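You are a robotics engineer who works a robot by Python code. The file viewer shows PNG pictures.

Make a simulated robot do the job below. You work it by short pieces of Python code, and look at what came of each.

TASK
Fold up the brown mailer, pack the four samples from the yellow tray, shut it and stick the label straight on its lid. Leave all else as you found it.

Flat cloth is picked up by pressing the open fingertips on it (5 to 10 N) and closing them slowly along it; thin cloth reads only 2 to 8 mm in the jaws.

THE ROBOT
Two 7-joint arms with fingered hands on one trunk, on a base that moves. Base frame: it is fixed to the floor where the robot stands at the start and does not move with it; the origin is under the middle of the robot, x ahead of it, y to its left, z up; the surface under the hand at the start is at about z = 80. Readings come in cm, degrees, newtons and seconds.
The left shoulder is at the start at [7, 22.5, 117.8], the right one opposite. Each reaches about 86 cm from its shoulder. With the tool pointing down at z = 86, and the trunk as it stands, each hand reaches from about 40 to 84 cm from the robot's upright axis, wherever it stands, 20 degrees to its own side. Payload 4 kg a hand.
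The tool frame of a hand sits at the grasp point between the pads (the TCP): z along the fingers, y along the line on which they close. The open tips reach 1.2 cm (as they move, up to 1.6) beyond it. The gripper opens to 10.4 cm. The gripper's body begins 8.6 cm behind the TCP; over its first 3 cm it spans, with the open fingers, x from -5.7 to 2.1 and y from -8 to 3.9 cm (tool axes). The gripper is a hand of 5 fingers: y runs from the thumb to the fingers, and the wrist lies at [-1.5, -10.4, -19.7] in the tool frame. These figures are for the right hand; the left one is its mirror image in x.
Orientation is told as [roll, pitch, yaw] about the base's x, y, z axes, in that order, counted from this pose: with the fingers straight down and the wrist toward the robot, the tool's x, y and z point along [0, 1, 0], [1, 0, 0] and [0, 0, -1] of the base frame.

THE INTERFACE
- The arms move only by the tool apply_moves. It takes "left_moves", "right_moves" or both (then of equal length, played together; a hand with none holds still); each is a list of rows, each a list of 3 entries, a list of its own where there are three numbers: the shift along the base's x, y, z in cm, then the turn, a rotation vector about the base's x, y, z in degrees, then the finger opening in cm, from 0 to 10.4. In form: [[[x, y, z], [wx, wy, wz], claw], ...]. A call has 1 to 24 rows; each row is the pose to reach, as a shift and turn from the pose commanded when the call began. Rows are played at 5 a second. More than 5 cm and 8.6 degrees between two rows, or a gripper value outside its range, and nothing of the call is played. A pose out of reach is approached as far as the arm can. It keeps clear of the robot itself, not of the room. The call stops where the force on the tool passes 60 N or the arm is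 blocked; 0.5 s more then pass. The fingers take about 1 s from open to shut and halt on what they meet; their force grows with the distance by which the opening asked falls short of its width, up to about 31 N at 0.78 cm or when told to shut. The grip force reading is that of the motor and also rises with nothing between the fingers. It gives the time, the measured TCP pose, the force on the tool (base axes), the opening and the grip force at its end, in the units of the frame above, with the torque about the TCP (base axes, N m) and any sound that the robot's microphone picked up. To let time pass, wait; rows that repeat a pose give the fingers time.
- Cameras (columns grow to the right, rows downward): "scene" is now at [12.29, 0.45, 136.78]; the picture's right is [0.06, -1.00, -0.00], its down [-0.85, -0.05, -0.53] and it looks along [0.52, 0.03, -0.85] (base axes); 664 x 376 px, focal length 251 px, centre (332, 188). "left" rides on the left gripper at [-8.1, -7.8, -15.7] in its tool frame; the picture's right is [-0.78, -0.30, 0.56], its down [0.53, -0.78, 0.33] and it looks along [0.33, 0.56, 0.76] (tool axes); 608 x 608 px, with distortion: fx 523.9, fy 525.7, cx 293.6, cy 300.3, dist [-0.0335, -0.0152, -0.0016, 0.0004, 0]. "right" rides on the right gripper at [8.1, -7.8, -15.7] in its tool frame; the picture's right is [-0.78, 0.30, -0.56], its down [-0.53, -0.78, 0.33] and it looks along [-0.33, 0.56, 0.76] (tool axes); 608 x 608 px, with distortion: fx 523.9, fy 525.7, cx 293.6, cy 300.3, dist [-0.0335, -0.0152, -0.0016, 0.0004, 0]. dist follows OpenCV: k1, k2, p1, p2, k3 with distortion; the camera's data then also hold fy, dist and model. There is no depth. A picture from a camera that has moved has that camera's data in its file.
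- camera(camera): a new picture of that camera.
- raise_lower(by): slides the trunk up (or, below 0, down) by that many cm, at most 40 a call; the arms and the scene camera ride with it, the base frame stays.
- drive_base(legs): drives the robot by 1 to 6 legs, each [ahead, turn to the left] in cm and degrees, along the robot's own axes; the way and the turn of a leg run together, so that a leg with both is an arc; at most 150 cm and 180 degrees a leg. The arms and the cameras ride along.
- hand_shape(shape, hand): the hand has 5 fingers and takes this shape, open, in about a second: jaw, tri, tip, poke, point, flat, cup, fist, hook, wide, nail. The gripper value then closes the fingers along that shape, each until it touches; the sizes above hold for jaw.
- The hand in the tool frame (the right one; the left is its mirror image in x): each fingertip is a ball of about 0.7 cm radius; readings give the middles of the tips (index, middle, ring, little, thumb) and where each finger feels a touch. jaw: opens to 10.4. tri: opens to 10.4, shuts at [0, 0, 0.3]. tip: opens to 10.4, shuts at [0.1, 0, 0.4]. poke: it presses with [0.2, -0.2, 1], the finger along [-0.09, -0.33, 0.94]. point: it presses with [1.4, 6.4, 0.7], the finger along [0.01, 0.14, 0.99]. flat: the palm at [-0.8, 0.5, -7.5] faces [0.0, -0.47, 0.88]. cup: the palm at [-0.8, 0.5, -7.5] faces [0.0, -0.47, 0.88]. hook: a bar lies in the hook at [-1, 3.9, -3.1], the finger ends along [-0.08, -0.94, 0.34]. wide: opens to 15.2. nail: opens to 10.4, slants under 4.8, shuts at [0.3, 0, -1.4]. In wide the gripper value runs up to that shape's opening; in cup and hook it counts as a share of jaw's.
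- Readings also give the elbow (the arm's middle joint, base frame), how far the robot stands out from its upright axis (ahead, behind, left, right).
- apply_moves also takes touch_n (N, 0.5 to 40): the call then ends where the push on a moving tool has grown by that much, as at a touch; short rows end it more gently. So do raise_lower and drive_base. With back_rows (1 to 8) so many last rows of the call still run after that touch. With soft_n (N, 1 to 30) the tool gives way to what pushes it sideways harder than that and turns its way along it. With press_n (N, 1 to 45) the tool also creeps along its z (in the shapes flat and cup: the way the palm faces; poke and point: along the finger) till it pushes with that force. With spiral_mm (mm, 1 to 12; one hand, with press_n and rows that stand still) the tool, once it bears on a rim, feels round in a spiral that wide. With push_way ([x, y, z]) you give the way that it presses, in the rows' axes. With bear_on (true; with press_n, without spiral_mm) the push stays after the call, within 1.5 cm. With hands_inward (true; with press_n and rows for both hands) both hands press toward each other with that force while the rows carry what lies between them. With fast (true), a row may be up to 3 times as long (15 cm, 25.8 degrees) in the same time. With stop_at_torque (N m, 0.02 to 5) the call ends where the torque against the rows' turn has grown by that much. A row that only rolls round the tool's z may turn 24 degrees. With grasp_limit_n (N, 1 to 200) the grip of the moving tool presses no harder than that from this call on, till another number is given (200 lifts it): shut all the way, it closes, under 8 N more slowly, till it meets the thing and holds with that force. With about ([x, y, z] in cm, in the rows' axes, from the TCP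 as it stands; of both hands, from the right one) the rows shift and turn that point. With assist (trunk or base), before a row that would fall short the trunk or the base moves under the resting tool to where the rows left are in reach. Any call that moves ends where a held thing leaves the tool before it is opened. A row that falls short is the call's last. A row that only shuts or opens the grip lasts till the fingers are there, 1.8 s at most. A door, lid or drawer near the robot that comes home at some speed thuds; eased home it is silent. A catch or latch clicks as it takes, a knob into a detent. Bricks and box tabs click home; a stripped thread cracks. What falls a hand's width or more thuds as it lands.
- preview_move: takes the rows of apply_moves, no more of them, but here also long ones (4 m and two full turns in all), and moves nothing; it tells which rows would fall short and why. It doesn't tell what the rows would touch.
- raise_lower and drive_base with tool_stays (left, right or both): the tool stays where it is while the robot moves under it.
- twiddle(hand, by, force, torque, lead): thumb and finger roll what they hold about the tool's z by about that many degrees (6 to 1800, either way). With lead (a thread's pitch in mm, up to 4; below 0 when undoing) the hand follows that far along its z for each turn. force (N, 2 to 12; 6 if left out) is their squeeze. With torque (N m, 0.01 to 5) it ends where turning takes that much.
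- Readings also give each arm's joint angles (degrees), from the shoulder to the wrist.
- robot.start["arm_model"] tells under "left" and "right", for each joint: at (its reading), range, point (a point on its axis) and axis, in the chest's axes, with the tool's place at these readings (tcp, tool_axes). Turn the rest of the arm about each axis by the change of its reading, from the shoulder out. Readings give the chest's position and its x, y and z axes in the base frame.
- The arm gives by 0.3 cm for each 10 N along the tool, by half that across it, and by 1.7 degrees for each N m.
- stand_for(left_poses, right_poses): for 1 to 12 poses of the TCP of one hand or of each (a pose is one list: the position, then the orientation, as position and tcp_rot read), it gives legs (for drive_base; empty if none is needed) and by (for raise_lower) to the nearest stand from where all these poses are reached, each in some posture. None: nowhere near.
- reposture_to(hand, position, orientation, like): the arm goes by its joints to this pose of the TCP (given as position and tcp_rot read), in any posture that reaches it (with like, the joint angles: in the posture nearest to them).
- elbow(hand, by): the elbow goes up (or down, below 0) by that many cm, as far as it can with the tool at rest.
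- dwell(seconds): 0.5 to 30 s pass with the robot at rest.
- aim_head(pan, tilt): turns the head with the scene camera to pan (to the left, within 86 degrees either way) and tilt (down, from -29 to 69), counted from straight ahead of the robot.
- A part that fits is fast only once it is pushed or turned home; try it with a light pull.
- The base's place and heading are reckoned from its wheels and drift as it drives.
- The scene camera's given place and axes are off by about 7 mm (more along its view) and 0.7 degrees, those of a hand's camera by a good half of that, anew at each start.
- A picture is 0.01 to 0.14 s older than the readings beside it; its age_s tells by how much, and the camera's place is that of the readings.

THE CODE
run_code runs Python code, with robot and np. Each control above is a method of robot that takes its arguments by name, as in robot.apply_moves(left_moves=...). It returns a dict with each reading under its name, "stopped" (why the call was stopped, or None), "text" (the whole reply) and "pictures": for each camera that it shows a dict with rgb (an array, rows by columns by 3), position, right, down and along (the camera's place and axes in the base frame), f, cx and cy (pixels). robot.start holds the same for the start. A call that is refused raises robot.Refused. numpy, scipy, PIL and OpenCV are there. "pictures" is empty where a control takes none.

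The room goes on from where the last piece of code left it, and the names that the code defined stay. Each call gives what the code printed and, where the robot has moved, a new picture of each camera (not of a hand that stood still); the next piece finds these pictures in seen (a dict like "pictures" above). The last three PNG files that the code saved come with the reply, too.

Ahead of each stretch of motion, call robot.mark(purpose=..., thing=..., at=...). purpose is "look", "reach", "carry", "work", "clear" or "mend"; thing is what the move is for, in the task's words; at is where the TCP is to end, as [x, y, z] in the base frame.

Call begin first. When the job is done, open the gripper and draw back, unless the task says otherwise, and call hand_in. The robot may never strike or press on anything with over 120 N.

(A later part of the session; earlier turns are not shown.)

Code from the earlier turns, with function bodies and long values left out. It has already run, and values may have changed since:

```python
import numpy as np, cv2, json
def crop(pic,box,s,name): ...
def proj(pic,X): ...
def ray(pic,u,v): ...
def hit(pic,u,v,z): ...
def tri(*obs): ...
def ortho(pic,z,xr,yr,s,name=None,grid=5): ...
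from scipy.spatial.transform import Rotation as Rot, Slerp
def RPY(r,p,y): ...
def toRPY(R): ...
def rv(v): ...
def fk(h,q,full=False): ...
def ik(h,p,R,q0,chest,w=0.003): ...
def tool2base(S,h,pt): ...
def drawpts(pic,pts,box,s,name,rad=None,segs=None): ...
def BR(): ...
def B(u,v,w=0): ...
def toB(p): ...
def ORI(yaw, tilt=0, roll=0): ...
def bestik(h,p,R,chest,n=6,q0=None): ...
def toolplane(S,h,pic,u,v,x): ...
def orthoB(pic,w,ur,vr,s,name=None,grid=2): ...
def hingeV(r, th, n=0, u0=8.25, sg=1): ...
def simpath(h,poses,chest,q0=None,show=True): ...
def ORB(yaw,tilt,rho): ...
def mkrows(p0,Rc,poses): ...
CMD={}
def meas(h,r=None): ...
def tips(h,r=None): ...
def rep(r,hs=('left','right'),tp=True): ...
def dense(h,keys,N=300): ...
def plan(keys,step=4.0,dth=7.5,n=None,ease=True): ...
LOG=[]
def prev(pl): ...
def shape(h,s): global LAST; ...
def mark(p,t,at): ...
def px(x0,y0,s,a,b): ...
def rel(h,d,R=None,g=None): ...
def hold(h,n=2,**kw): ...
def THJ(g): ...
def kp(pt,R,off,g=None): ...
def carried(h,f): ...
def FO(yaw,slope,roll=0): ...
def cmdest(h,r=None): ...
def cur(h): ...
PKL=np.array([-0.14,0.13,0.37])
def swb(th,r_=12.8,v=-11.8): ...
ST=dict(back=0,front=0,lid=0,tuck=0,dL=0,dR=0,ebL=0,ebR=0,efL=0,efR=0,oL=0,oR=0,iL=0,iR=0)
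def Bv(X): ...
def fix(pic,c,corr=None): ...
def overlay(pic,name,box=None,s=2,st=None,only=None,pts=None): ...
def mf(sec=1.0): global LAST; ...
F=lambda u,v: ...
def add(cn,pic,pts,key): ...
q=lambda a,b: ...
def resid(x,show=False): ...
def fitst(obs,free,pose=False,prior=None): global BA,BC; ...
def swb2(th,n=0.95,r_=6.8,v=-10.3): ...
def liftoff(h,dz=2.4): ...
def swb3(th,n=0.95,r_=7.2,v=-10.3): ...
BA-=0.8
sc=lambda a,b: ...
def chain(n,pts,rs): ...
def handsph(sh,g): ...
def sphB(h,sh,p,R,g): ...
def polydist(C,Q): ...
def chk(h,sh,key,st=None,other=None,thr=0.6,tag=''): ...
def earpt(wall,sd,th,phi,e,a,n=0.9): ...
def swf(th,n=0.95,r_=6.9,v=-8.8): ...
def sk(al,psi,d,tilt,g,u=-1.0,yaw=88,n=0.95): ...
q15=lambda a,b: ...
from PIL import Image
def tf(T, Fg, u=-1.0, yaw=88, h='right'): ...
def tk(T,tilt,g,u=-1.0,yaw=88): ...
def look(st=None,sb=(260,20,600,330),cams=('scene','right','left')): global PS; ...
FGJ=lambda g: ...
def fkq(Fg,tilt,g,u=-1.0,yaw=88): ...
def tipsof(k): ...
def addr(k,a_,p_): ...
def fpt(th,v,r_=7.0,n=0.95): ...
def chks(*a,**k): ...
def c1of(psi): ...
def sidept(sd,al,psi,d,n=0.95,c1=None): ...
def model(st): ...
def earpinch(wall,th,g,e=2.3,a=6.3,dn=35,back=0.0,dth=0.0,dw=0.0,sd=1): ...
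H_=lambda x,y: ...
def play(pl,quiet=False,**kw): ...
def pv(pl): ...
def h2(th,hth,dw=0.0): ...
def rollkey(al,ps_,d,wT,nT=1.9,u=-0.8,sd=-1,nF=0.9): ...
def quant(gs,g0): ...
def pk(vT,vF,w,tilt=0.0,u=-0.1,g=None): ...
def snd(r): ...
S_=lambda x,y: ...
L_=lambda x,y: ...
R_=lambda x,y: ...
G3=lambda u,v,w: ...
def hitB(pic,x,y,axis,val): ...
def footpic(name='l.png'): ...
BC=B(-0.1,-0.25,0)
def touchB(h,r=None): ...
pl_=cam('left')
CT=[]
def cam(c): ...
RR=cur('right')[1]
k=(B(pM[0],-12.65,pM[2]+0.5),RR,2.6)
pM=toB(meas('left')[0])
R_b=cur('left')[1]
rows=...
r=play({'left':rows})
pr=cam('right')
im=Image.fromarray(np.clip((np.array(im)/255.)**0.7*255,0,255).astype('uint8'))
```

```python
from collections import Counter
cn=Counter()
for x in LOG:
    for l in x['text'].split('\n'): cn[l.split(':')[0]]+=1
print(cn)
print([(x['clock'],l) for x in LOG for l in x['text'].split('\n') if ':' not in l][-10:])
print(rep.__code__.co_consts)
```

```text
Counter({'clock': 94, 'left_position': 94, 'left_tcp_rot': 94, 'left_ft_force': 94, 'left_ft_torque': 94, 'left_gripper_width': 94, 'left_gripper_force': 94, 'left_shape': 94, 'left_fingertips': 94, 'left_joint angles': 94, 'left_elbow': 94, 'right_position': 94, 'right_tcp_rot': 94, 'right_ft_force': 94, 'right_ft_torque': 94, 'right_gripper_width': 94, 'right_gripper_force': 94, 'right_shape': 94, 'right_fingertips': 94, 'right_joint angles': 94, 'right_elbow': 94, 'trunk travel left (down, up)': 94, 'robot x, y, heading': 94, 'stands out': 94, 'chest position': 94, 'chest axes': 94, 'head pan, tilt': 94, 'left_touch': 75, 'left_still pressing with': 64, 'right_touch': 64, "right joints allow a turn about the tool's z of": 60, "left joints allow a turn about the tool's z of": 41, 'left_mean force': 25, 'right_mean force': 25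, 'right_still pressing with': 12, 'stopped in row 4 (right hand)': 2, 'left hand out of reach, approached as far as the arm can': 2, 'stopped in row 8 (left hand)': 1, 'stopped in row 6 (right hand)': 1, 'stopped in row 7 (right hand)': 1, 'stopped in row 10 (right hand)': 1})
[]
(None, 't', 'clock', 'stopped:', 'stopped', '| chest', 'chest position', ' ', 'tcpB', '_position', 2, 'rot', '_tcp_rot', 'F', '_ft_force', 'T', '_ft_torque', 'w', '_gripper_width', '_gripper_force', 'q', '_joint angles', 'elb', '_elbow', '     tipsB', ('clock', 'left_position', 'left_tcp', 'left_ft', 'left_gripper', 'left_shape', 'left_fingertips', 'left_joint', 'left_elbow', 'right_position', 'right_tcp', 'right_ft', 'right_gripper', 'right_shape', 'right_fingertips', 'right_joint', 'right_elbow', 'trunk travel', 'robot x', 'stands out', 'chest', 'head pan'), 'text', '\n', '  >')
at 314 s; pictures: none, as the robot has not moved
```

```python
ST.update(front=87,back=87)
pR,RR=meas('right')[:2]; othR=('jaw',pR,RR,2.6)
def campose(k,h='left'):
    s=-1 if h=='left' else 1
    p,R=k[0],k[1]
    return dict(position=p+R@np.array([s*8.1,-7.8,-15.7]),right=R@np.array([-0.78,s*0.30,-s*0.56]),down=R@np.array([-s*0.53,-0.78,0.33]),along=R@np.array([-s*0.33,0.56,0.76]))
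def vpx(c,X):
    d=X-c['position']; z=d@c['along']; return np.round([293.6+523.9*(d@c['right'])/z,300.3+525.7*(d@c['down'])/z]),round(float(np.linalg.norm(d)),1)
for tip,o_ in [((-1,-3,6),(-90,35,0)),((-1,-3,5),(-90,25,0)),((0,-3,5),(-100,25,0)),((-1,-2,5),(-90,25,-15)),((1,-2,5),(-95,30,-10)),((-1,-2,8),(-90,20,-15))]:
    k=kp(B(*tip),ORI(*o_),PKL,0); c=campose(k)
    print(tip,o_,np.round(toB(c['position']),1),[vpx(c,B(u_,-12,0.3)) for u_ in (-7.7,-4.4,4.4,7.7)],chks('left','poke',k,None,other=othR,thr=1.0))
```

```text
(-1, -3, 6) (-90, 35, 0) [-9.  12.7 14.6] [(array([487., 297.]), 28.6), (array([431., 330.]), 28.9), (array([302., 407.]), 31.5), (array([259., 432.]), 33.1)] 
(-1, -3, 5) (-90, 25, 0) [-9.  11.  16.2] [(array([457., 254.]), 28.0), (array([402., 289.]), 28.3), (array([274., 370.]), 31.0), (array([232., 396.]), 32.5)] 
(0, -3, 5) (-100, 25, 0) [-5.4 12.1 16.2] [(array([439., 250.]), 29.0), (array([390., 288.]), 28.9), (array([268., 385.]), 30.5), (array([225., 418.]), 31.8)] lid/wrist 0.5; dL/wrist -0.3; HANDS mid-kn 3.0
(-1, -2, 5) (-90, 25, -15) [-5.8 12.  17.9] [(array([442., 279.]), 29.8), (array([385., 300.]), 29.8), (array([244., 352.]), 31.4), (array([195., 370.]), 32.7)] dL/wrist 0.2
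(1, -2, 5) (-95, 30, -10) [-3.8 13.4 16.2] [(array([473., 268.]), 30.2), (array([417., 296.]), 29.9), (array([279., 363.]), 31.0), (array([231., 387.]), 32.1)] lid/kn 0.3; lid/palm -0.1; lid/wr -0.4; lid/lit 0.4; dL/wr -0.4; dL/wrist -2.1
(-1, -2, 8) (-90, 20, -15) [-5.5 10.9 22. ] [(array([444., 301.]), 31.7), (array([390., 321.]), 31.6), (array([256., 372.]), 33.1), (array([210., 389.]), 34.2)] dL/wrist 0.1
at 314 s; pictures: none, as the robot has not moved
```

```python
k=kp(B(-2.5,-4,8),ORI(-88,22,0),PKL,0); c=campose(k); print(np.round(toB(c['position']),1),[vpx(c,B(u_,-12,0.3)) for u_ in (-7.7,-4.4,4.4,7.7)])
pl=plan({'left':[kp(B(-6,-8,10.8),ORI(-65,32,12),PKL,0),k]},step=3.5)
for k_ in pl['left']:
    s_=chks('left','poke',k_,None,other=othR,thr=1.0)
    if s_: print(np.round(toB(k_[0]),1),s_)
mark('look','brown mailer: right wall tabs',k[0])
if pv(pl):
    r=play(pl)
    pl_=cam('left')
    im=Image.fromarray(pl_['rgb']).crop((330,200,490,340)).resize((1280,1120),Image.BICUBIC)
    im=Image.fromarray(np.clip((np.array(im)/255.)**0.6*255,0,255).astype('uint8')); im.save('l.png')
```

```text
[-10.9   9.1  19.9] [(array([465., 307.]), 29.0), (array([411., 337.]), 29.5), (array([286., 408.]), 32.6), (array([246., 430.]), 34.3)]
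[ -6.6 -10.1  10.9] HANDS idxtip-palm 3.0
[-6.2 -8.1 11.1] HANDS idxtip-kn 2.8
[-5.6 -6.8 11. ] HANDS idxtip-kn 2.5
[-4.8 -5.7 10.6] HANDS idxtip-kn 2.5
[-3.9 -4.7  9.9] HANDS idxtip-kn 2.6
[-2.9 -4.   8.9] HANDS idx-kn 2.9
[-2.4 -3.7  8.3] HANDS idx-kn 2.9
7 rows; every row is in reach
t 315.7 stopped: None | chest [0.03, 0.06, 118.09]
  left tcpB [-2.58 -3.71  8.15] rot [-0.1, -21.7, -108.1] F [-0.4, -0.7, -0.2] T [-0.02, -0.02, 0.04] w 0.0 0.1 q [104.5, 6.4, -141.8, 87.7, 32.9, 37.4, 52.2] elb [39.43, 24.67, 124.65]
     tipsB [[-2.87, -3.8, 7.9], [-1.82, -1.6, 12.28], [-0.18, -0.95, 12.94], [0.91, -0.45, 13.58], [-3.23, -1.87, 11.86]]
  > left joints allow a turn about the tool's z of: [120.0, -200.0]
at 316 s; pictures: scene, left, l.png
```

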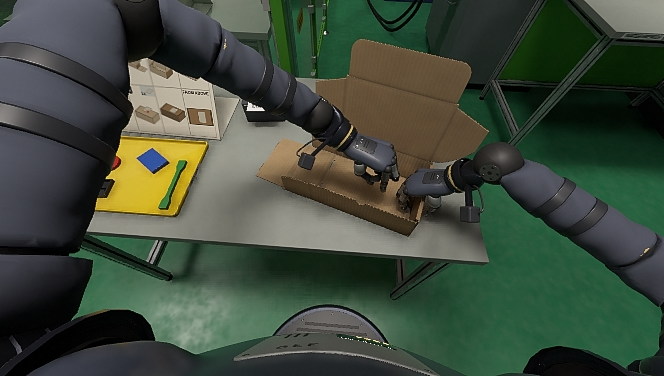

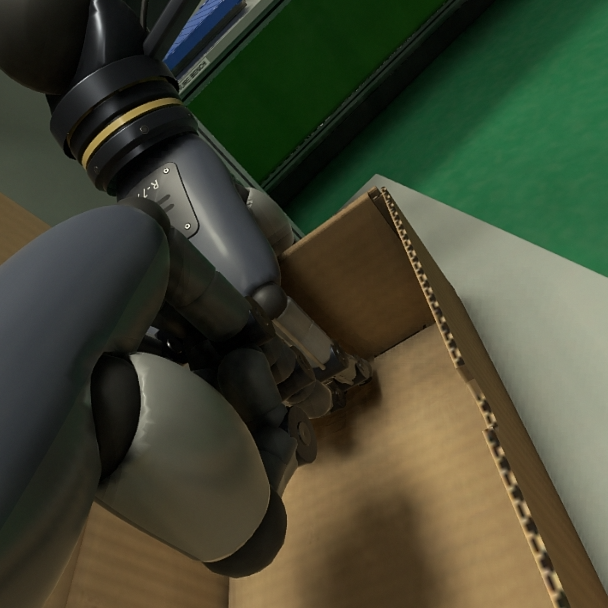

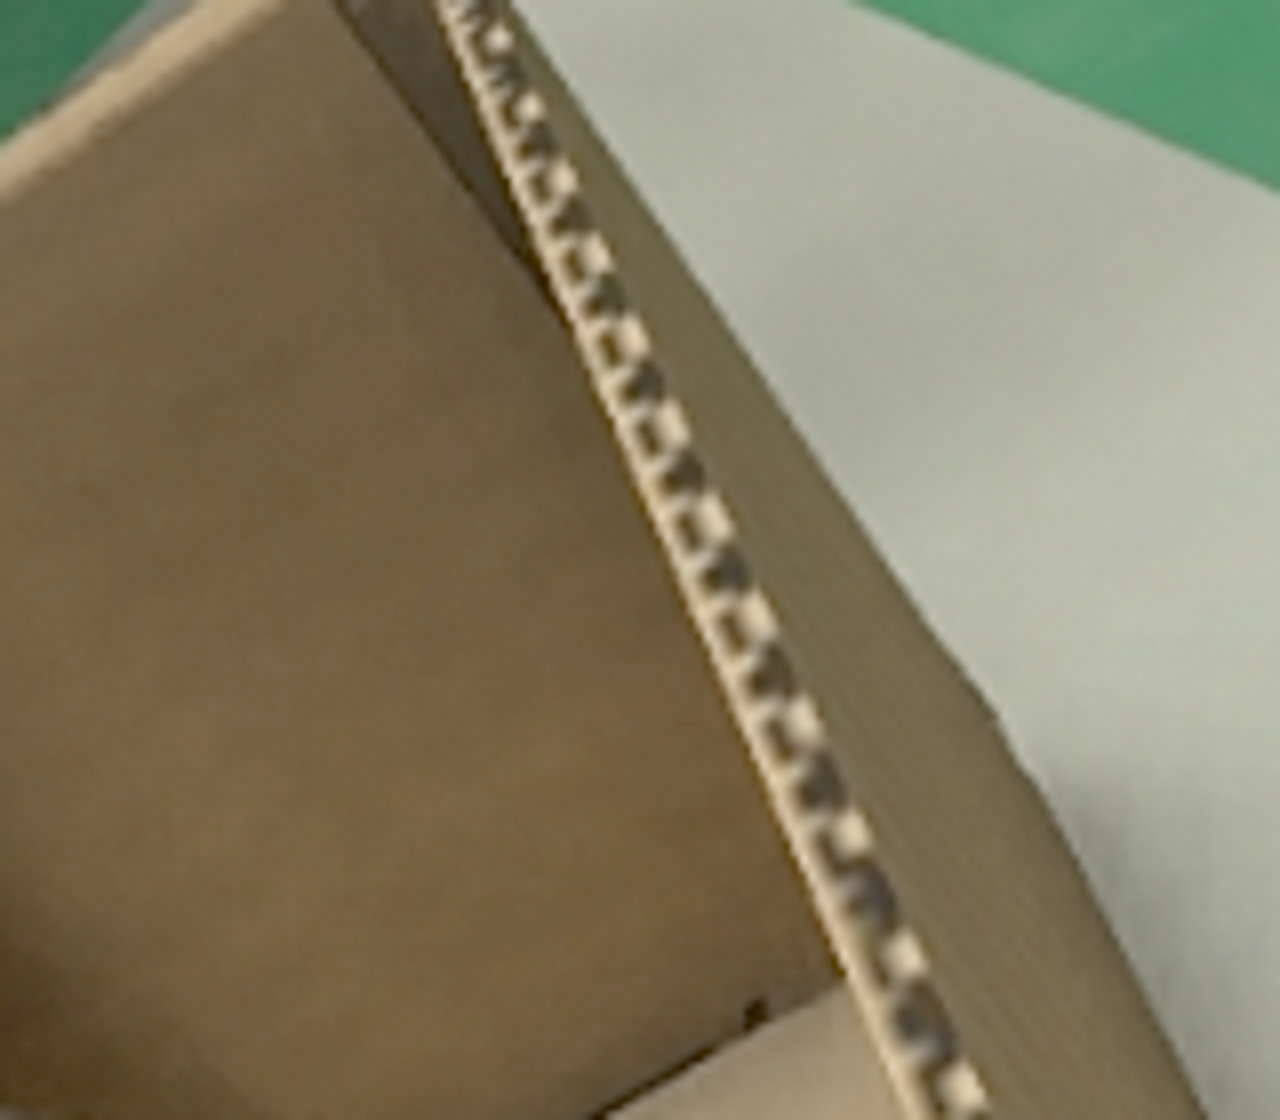

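```python
acc=np.mean([cam('left')['rgb'].astype(float) for _ in range(6)],axis=0)
im=Image.fromarray(acc.astype('uint8')).crop((365,312,445,368)).resize((1280,896),Image.BICUBIC)
im=Image.fromarray(np.clip((np.array(im)/150.)**0.8*255,0,255).astype('uint8')); im.save('l.png')
```

```text
at 316 s; pictures: l.png
```

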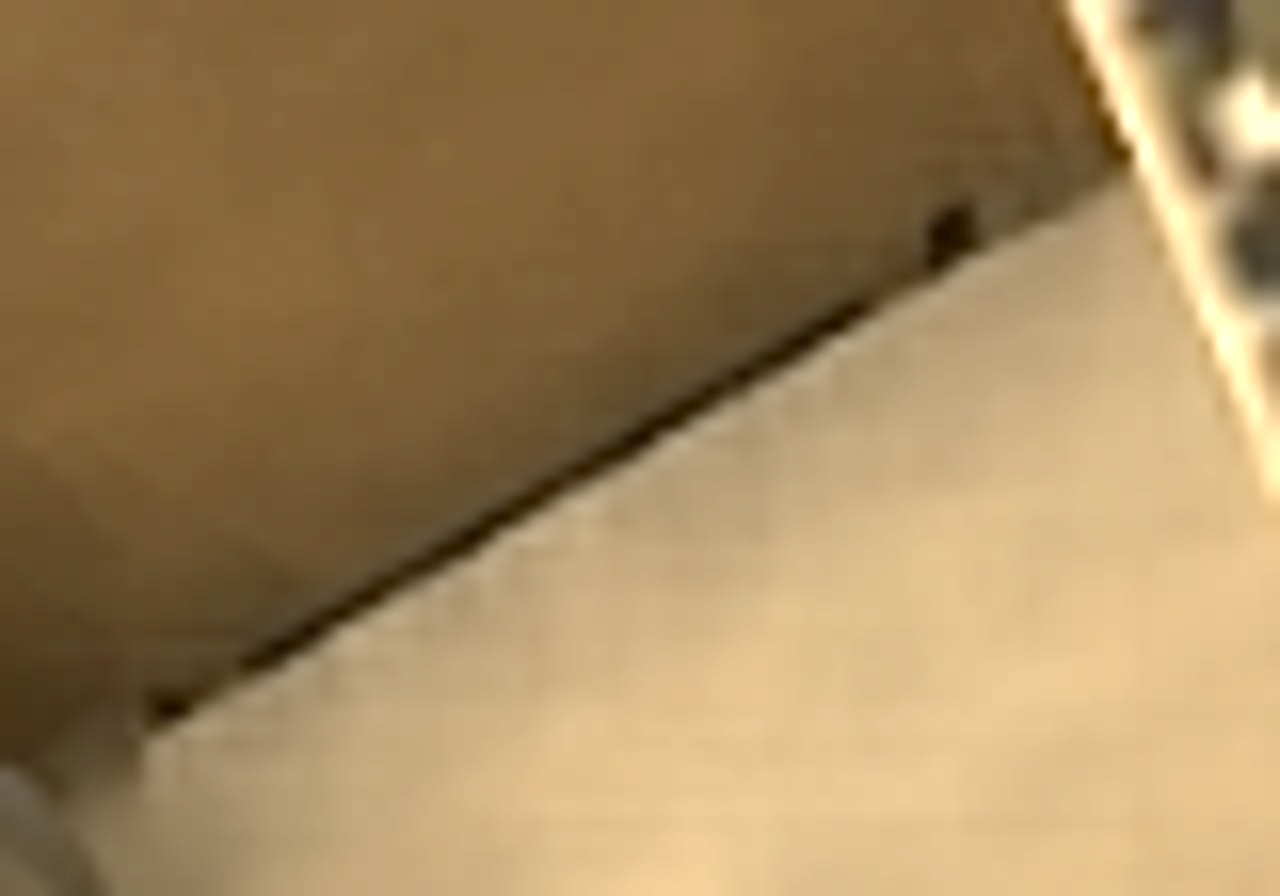

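```python
RR=ORI(88.5,0)
rows=[(B(-1.0,-12.9,2.5),ORI(88.5,-2),2.6),(B(-1.0,-12.85,3.0),ORI(88.5,4),2.6)]
mark('work','brown mailer: press right wall home so the tabs click',B(-1.0,-12.85,2.4))
r=play({'right':rows},quiet=True)
k=(rows[-1][0],rows[-1][1],0)
r=play({'right':[k]*6},grasp_limit_n=200); print(snd(r),touchB('right'))
c_=np.array([0,0.45,0.2]); pc=k[0]+k[1]@c_
rows=[kp(pc,ORI(88.5,t_),c_,0) for t_ in [4,4,3,1,-1,-3,-5,-7,-7,-7,-7]]
r=play({'right':rows},press_n=36,push_way=[0,0,-1],bear_on=True); print(snd(r),touchB('right'))
def tabpic(box=(365,312,445,368),s=8):
    acc=np.mean([cam('left')['rgb'].astype(float) for _ in range(3)],axis=0)
    im=Image.fromarray(acc.astype('uint8')).crop(box).resize(((box[2]-box[0])*s,(box[3]-box[1])*s),Image.BICUBIC)
    return Image.fromarray(np.clip((np.array(im)/150.)**0.8*255,0,255).astype('uint8'))
tabpic(s=16).save('l.png')
```

```text
t 318.8 stopped: None | chest [0.04, 0.02, 118.08]
  right tcpB [ -1.02 -12.88   2.9 ] rot [0.3, -4.0, 68.1] F [0.3, 0.5, 0.3] T [0.04, 0.01, 0.07] w 0.06 30.4 q [27.0, 61.1, -45.7, 117.4, 79.6, -52.2, -29.7] elb [16.2, -50.64, 103.4]
     tipsB [[-1.7, -12.07, 2.41], [0.24, -12.33, 2.71], [1.82, -12.48, 2.83], [3.19, -12.48, 4.18], [-1.06, -13.86, 2.59]]
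  > left_mean force: [0.0, -0.09, 0.05]
  > right_mean force: [0.1, 0.36, 0.07]
  > right_touch: [[0.75, 0.3, 0.49], [-1.1, 0.01, 0.37], [-2.91, 0.0, -0.01], -, [0.07, -0.68, 0.28]]
  > right joints allow a turn about the tool's z of: [110.0, -150.0]
[] [[-1.76, -12.52, 2.44], [0.08, -12.87, 2.53], [1.89, -12.96, 2.89], None, [-1.11, -13.53, 2.57]]
t 321.2 stopped: None | chest [-0.35, 0.13, 118.1]
  right tcpB [ -1.08 -12.51   2.48] rot [-0.5, 6.5, 68.3] F [-2.7, -3.2, 36.2] T [-0.07, 0.1, 0.02] w 0.06 31.7 q [33.7, 55.2, -49.8, 116.9, 70.1, -65.1, -20.7] elb [19.1, -48.79, 102.29]
     tipsB [[-1.7, -12.15, 1.96], [0.08, -12.32, 2.21], [1.73, -12.28, 2.61], [3.05, -12.2, 3.66], [-1.29, -13.87, 2.35]]
  > left_mean force: [0.46, 0.27, 0.16]
  > right_mean force: [-2.47, -3.11, 35.34]
  > right_still pressing with: 36
  > right_touch: [[0.81, 0.01, 0.34], [-1.12, -0.08, 0.26], [-2.77, -0.24, -0.04], -, [0.09, -1.01, 0.28]]
  > right joints allow a turn about the tool's z of: [100.0, -110.0]
[] [[-1.89, -12.52, 2.13], [0.04, -12.65, 2.24], [1.68, -12.81, 2.57], None, [-1.19, -13.55, 2.32]]
at 321 s; pictures: scene, right, l.png
```

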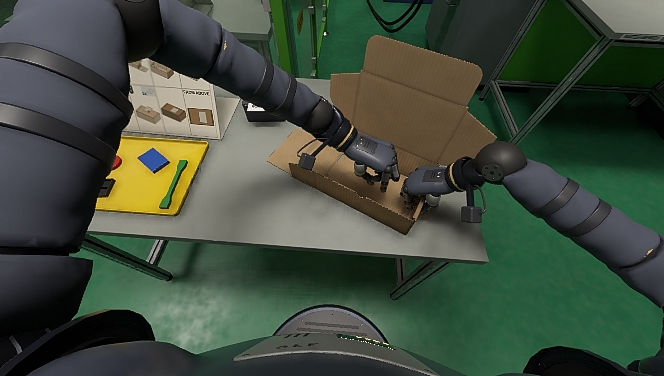

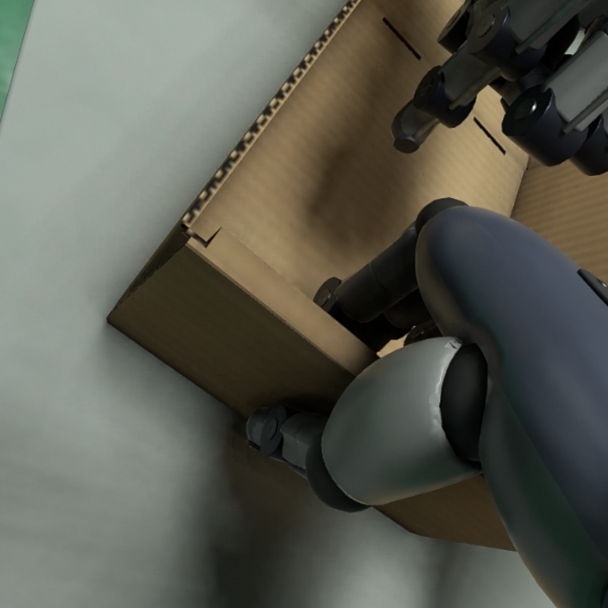

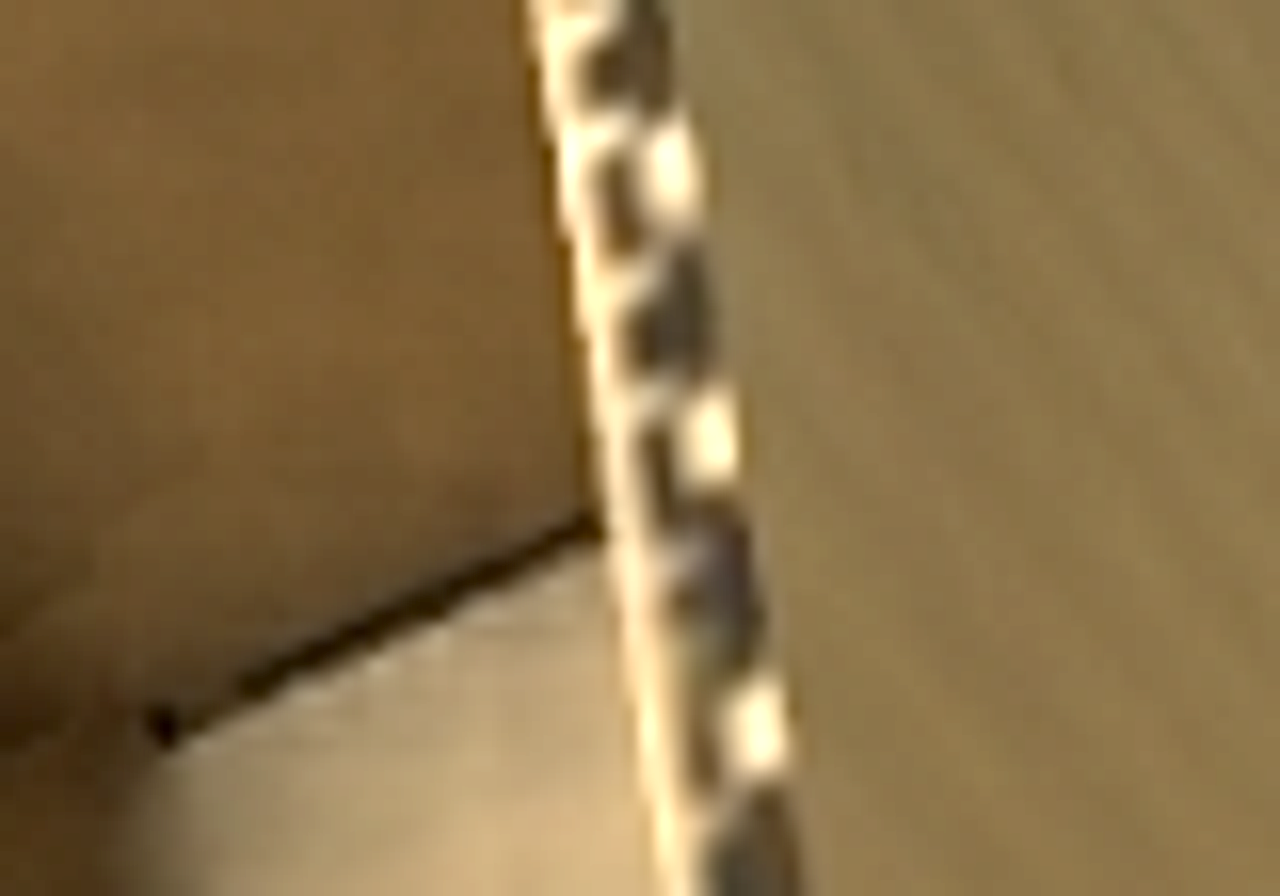

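```python
ks_=Counter(k for x in LOG for k in x.keys()); print([k for k in ks_ if ks_[k]<20])
PS={c:cam(c) for c in ('scene','left','right')}
crop(PS['scene'],(255,25,505,245),5,'s.png'); crop(PS['right'],(80,0,560,360),2.6,'r.png'); crop(PS['left'],(280,150,608,608),2.6,'l.png')
```

```text
['stopped in row 8 (left hand)', 'stopped in row 6 (right hand)', 'stopped in row 7 (right hand)', 'stopped in row 10 (right hand)', 'stopped in row 4 (right hand)', 'left hand out of reach, approached as far as the arm can', 'right_still pressing with']
at 321 s; pictures: s.png, r.png, l.png
```

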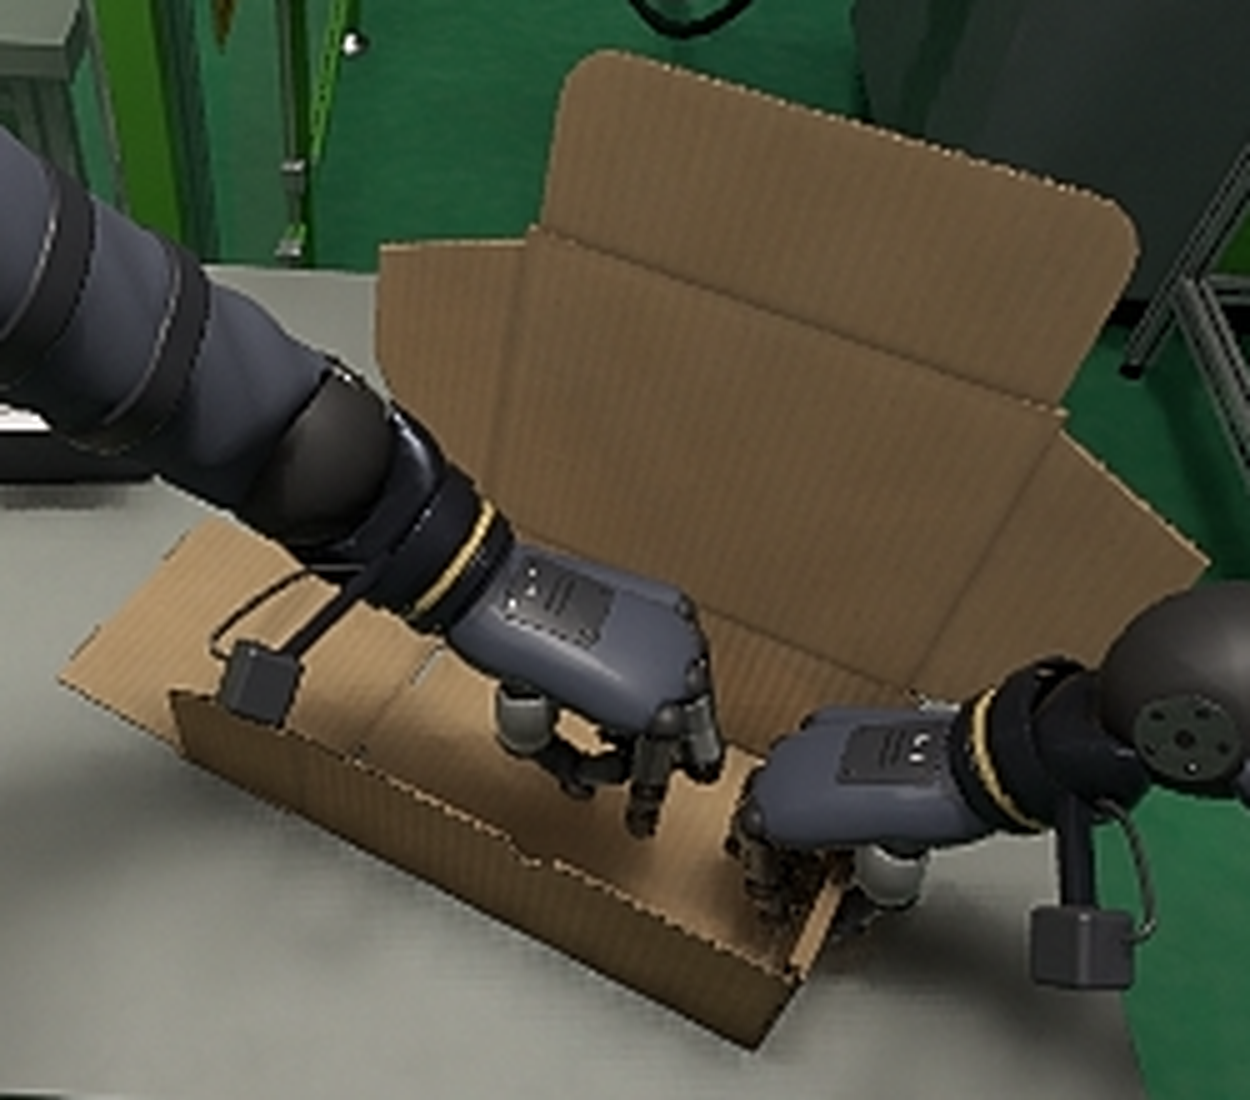

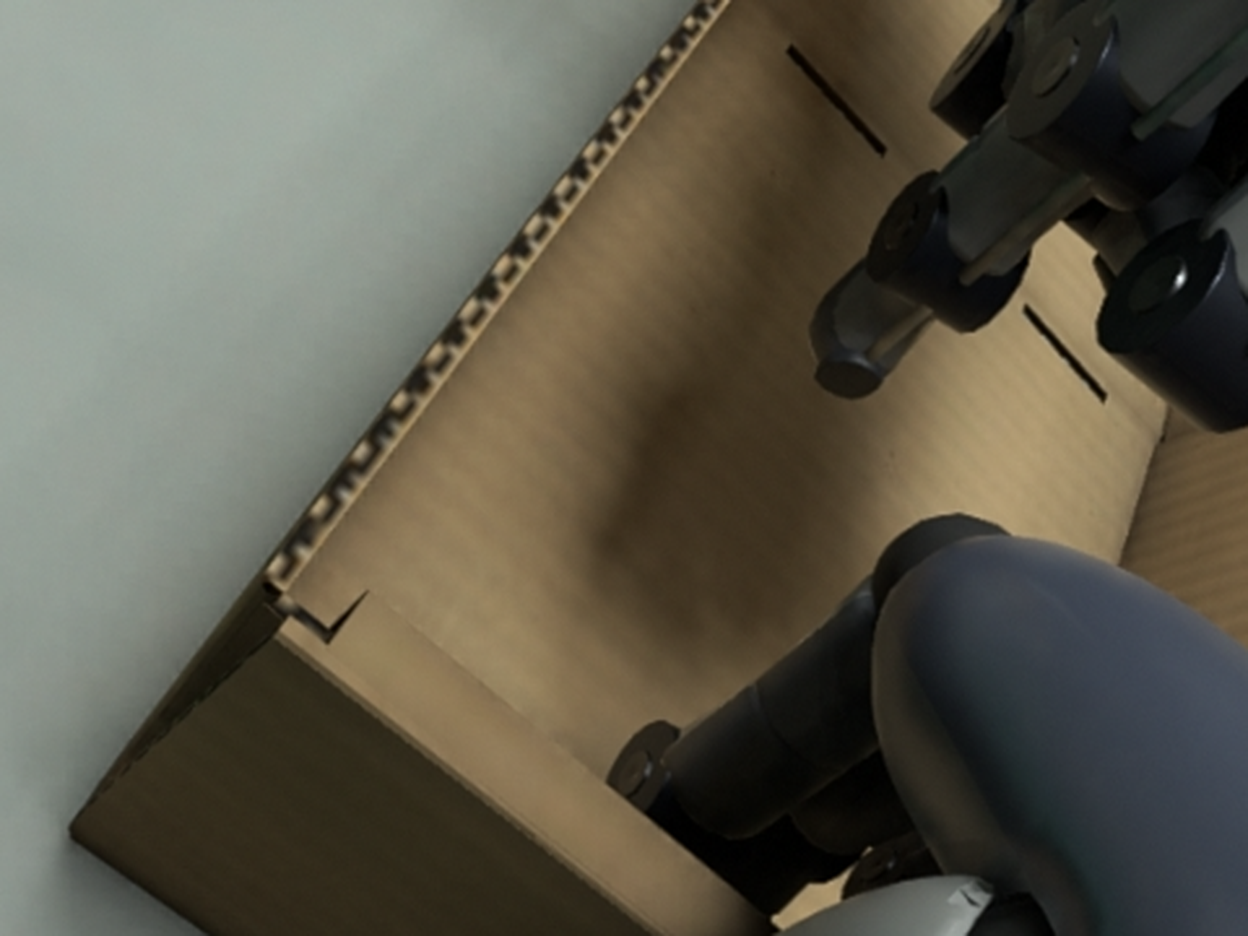

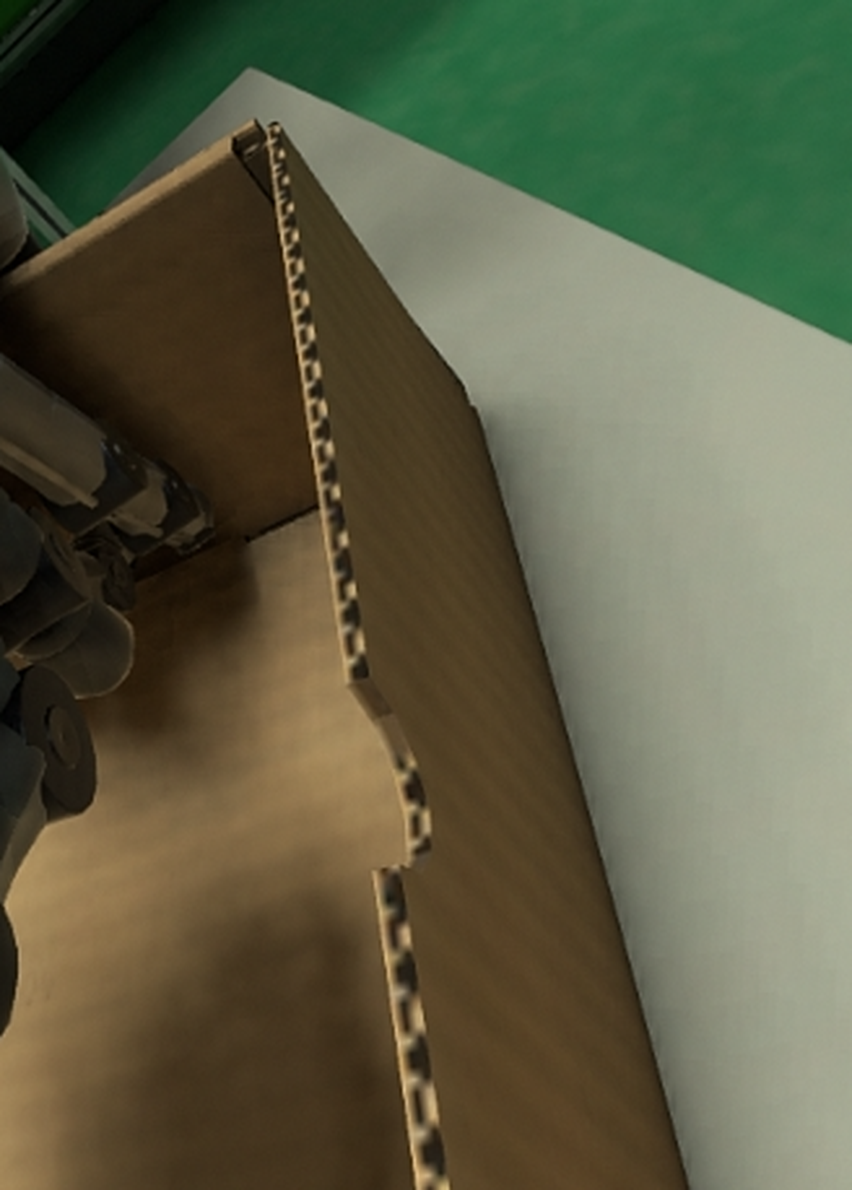

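```python
ps,pl_,pr=PS['scene'],PS['left'],PS['right']
S_=lambda x,y:(255+x/5,25+y/5); R_=lambda x,y:(80+x/2.6,y/2.6); L_=lambda x,y:(280+x/2.6,150+y/2.6)
obs=[('scene',ps,('iL',2),S_(58,680)),('scene',ps,('dR',6),S_(1211,563)),('scene',ps,('dL',6),S_(383,247)),('scene',ps,G3(-8.5,-12.8,0),S_(755,1050)),
('right',pr,F(-6.05,12.25),R_(791,45)),('right',pr,F(-2.7,12.25),R_(887,152)),('right',pr,F(2.7,12.25),R_(1027,305)),('right',pr,F(6.05,12.25),R_(1107,399)),
('right',pr,G3(-8.35,-12.85,0.05),R_(72,835)),('right',pr,('front',2),R_(283,588)),('left',pl_,F(-2.7,-11.8),L_(247,543))]
fitst(obs,['front','back'],pose=True)
fl=fix(pl_,'left'); fr=fix(pr,'right')
print(tri((fl,*L_(233,143)),(fr,*R_(368,591))) if True else 0)
X=tri((fl,*L_(233,143)),(fr,*R_(368,591))); X=X[0] if isinstance(X,tuple) else X; print(toB(X))
X=tri((fl,*L_(255,120)),(fr,*R_(277,634))); X=X[0] if isinstance(X,tuple) else X; print(toB(X))
print(touchB('right'))
```

```text
{'front': np.float64(87.0), 'back': np.float64(87.2)} [49.08 -8.1  80.  ] -26.5 res 3.6 1.38
(array([ 36.61886171, -15.2791378 ,  88.77868124]), [np.float64(0.1035684955002546), np.float64(0.10356849550027221)])
[ -7.94579863 -11.98970954   8.77868124]
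[ -8.31188285 -12.77080187   8.497519  ]
[[-2.5, -12.17, 2.13], [-0.57, -12.09, 2.24], [1.08, -12.07, 2.57], None, [-1.7, -13.11, 2.32]]
at 321 s; pictures: none, as the robot has not moved
```

```python
BC0,BA0=np.array(BC,float),float(BA)
pM,RM=meas('right')[:2]; relp=toB(pM); relR=BR().T@RM
print(relp, np.degrees(np.arctan2(relR[1,1],relR[0,1])))
def Rz(a): return Rot.from_euler('z',a,degrees=True).as_matrix()
def withbox(bc,ba,f):
    global BC,BA
    o=(BC,BA); BC=np.array(bc,float); BA=ba
    try: return f()
    finally: BC,BA=o
BCt,BAt=np.array([54,-7,80.]),13.0
hd=np.degrees(np.arctan2(relR[1,1],relR[0,1]))
kR=[withbox(BC0+(BCt-BC0)*s_,BA0+(BAt-BA0)*s_,lambda:(B(relp[0],relp[1],2.95),ORI(hd+2*s_,-7+9*min(1,s_*3)),0)) for s_ in (0.0,0.1,0.33,0.66,1.0)]
print([np.round(k[0],1) for k in kR]); pv(plan({'right':kR},step=2.5,dth=5))
# left: standoff beside the back-left ear of the box in its new place
kLs=withbox(BCt,BAt,lambda:[kp(B(6,25,11),ORI(-75,42,0),PKL,0)])
kL=[kp(B(-3,0,12.5),ORI(-75,30,0),PKL,0),kp(np.array([47,12,94.]),withbox(BCt,0,lambda:ORI(-80,38,0)),PKL,0)]+kLs
pl=plan({'left':kL},step=4.2); pv(pl); print(np.round(kLs[0][0],1))
for k_ in pl['left']:
    s_=chks('left','poke',k_,None,thr=1.5)
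    if s_: print(np.round(toB(k_[0]),1),s_)
```

```text
[ -1.70137911 -12.07273807   2.48      ] 94.80320771249441
[array([ 42.2, -18.1,  83. ]), array([ 43.4, -18.5,  83. ]), array([ 46.2, -19.1,  83. ]), array([ 50.5, -19.4,  83. ]), array([ 55.1, -19.1,  83. ])]
11 rows; every row is in reach
10 rows; every row is in reach
[54.2 19.1 91.2]
at 321 s; pictures: scene
```

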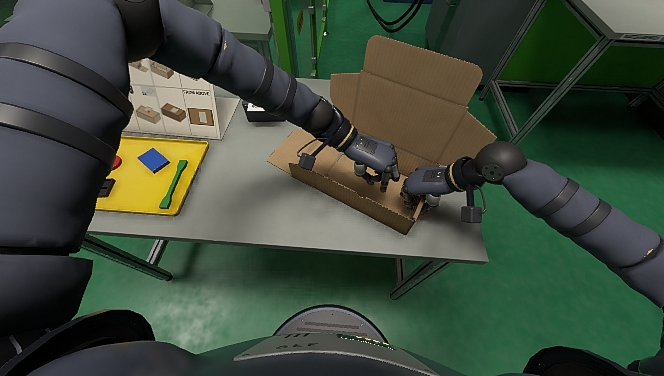

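```python
mark('reach','brown mailer: back left ear',kLs[0][0])
r=play(pl,quiet=True)
kR=[withbox(BC0+(BCt-BC0)*s_,BA0+(BAt-BA0)*s_,lambda:(B(relp[0],relp[1],2.72),ORI(hd+2*s_,-6),0)) for s_ in (0.04,0.15,0.33,0.66,1.0)]
CMD.pop('right',None)
pR,RR=cmdest('right')[:2] if False else (None,None)
print(toB(cur('right')[0]),toB(meas('right')[0]))
```

```text
[ -1.66368273 -12.06195812   1.37990104] [ -1.69689249 -12.0593265    2.45      ]
at 324 s; pictures: scene, left
```

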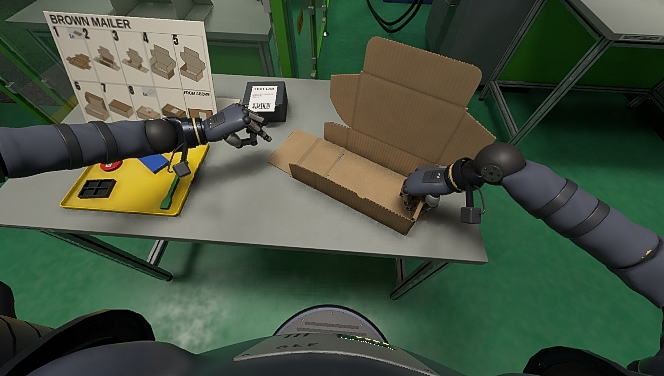

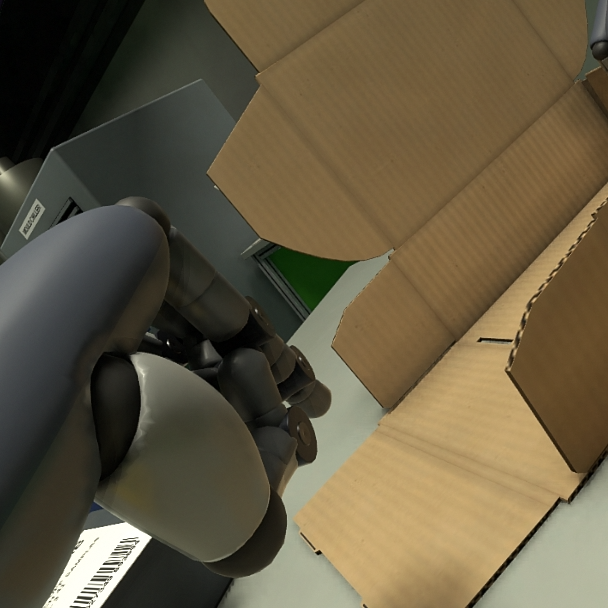

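```python
z0=cur('right')[0][2]
kR=[(np.r_[k[0][:2],z0],k[1],0) for k in kR]
c0=cur('right')
pl=plan({'right':kR},step=2.0,dth=4)
pl['right']=[(c0[0],c0[1],0)]*3+pl['right']
mark('carry','brown mailer: turn it to bring its left side to hand',kR[-1][0]+[0,0,1.3])
if pv(pl):
    r=play(pl,press_n=2,push_way=[0,0,-1]); print(snd(r))
    BC,BA=BCt.copy(),BAt
    look(sb=(230,20,570,330))
```

```text
15 rows; every row is in reach
t 327.8 stopped: None | chest [0.07, -0.06, 118.26]
  right tcpB [10.15 -7.46  2.62] rot [0.9, 6.7, 109.6] F [-0.6, 1.0, 2.0] T [0.08, 0.0, -0.06] w 0.0 31.0 q [55.0, 33.4, -54.5, 71.1, 88.4, -89.2, -81.0] elb [31.3, -39.26, 102.81]
     tipsB [[9.27, -7.47, 2.03], [10.76, -6.4, 2.4], [11.97, -5.48, 2.69], [12.84, -4.11, 3.75], [10.78, -8.61, 2.43]]
  > right_touch: [[0.67, 0.3, 0.44], [-0.93, -0.14, 0.2], [-2.43, -0.49, -0.03], -, [0.34, -0.84, 0.22]]
  > right joints allow a turn about the tool's z of: [190.0, -100.0]
[]
at 328 s; pictures: scene, right, s.png, r.png, l.png
```

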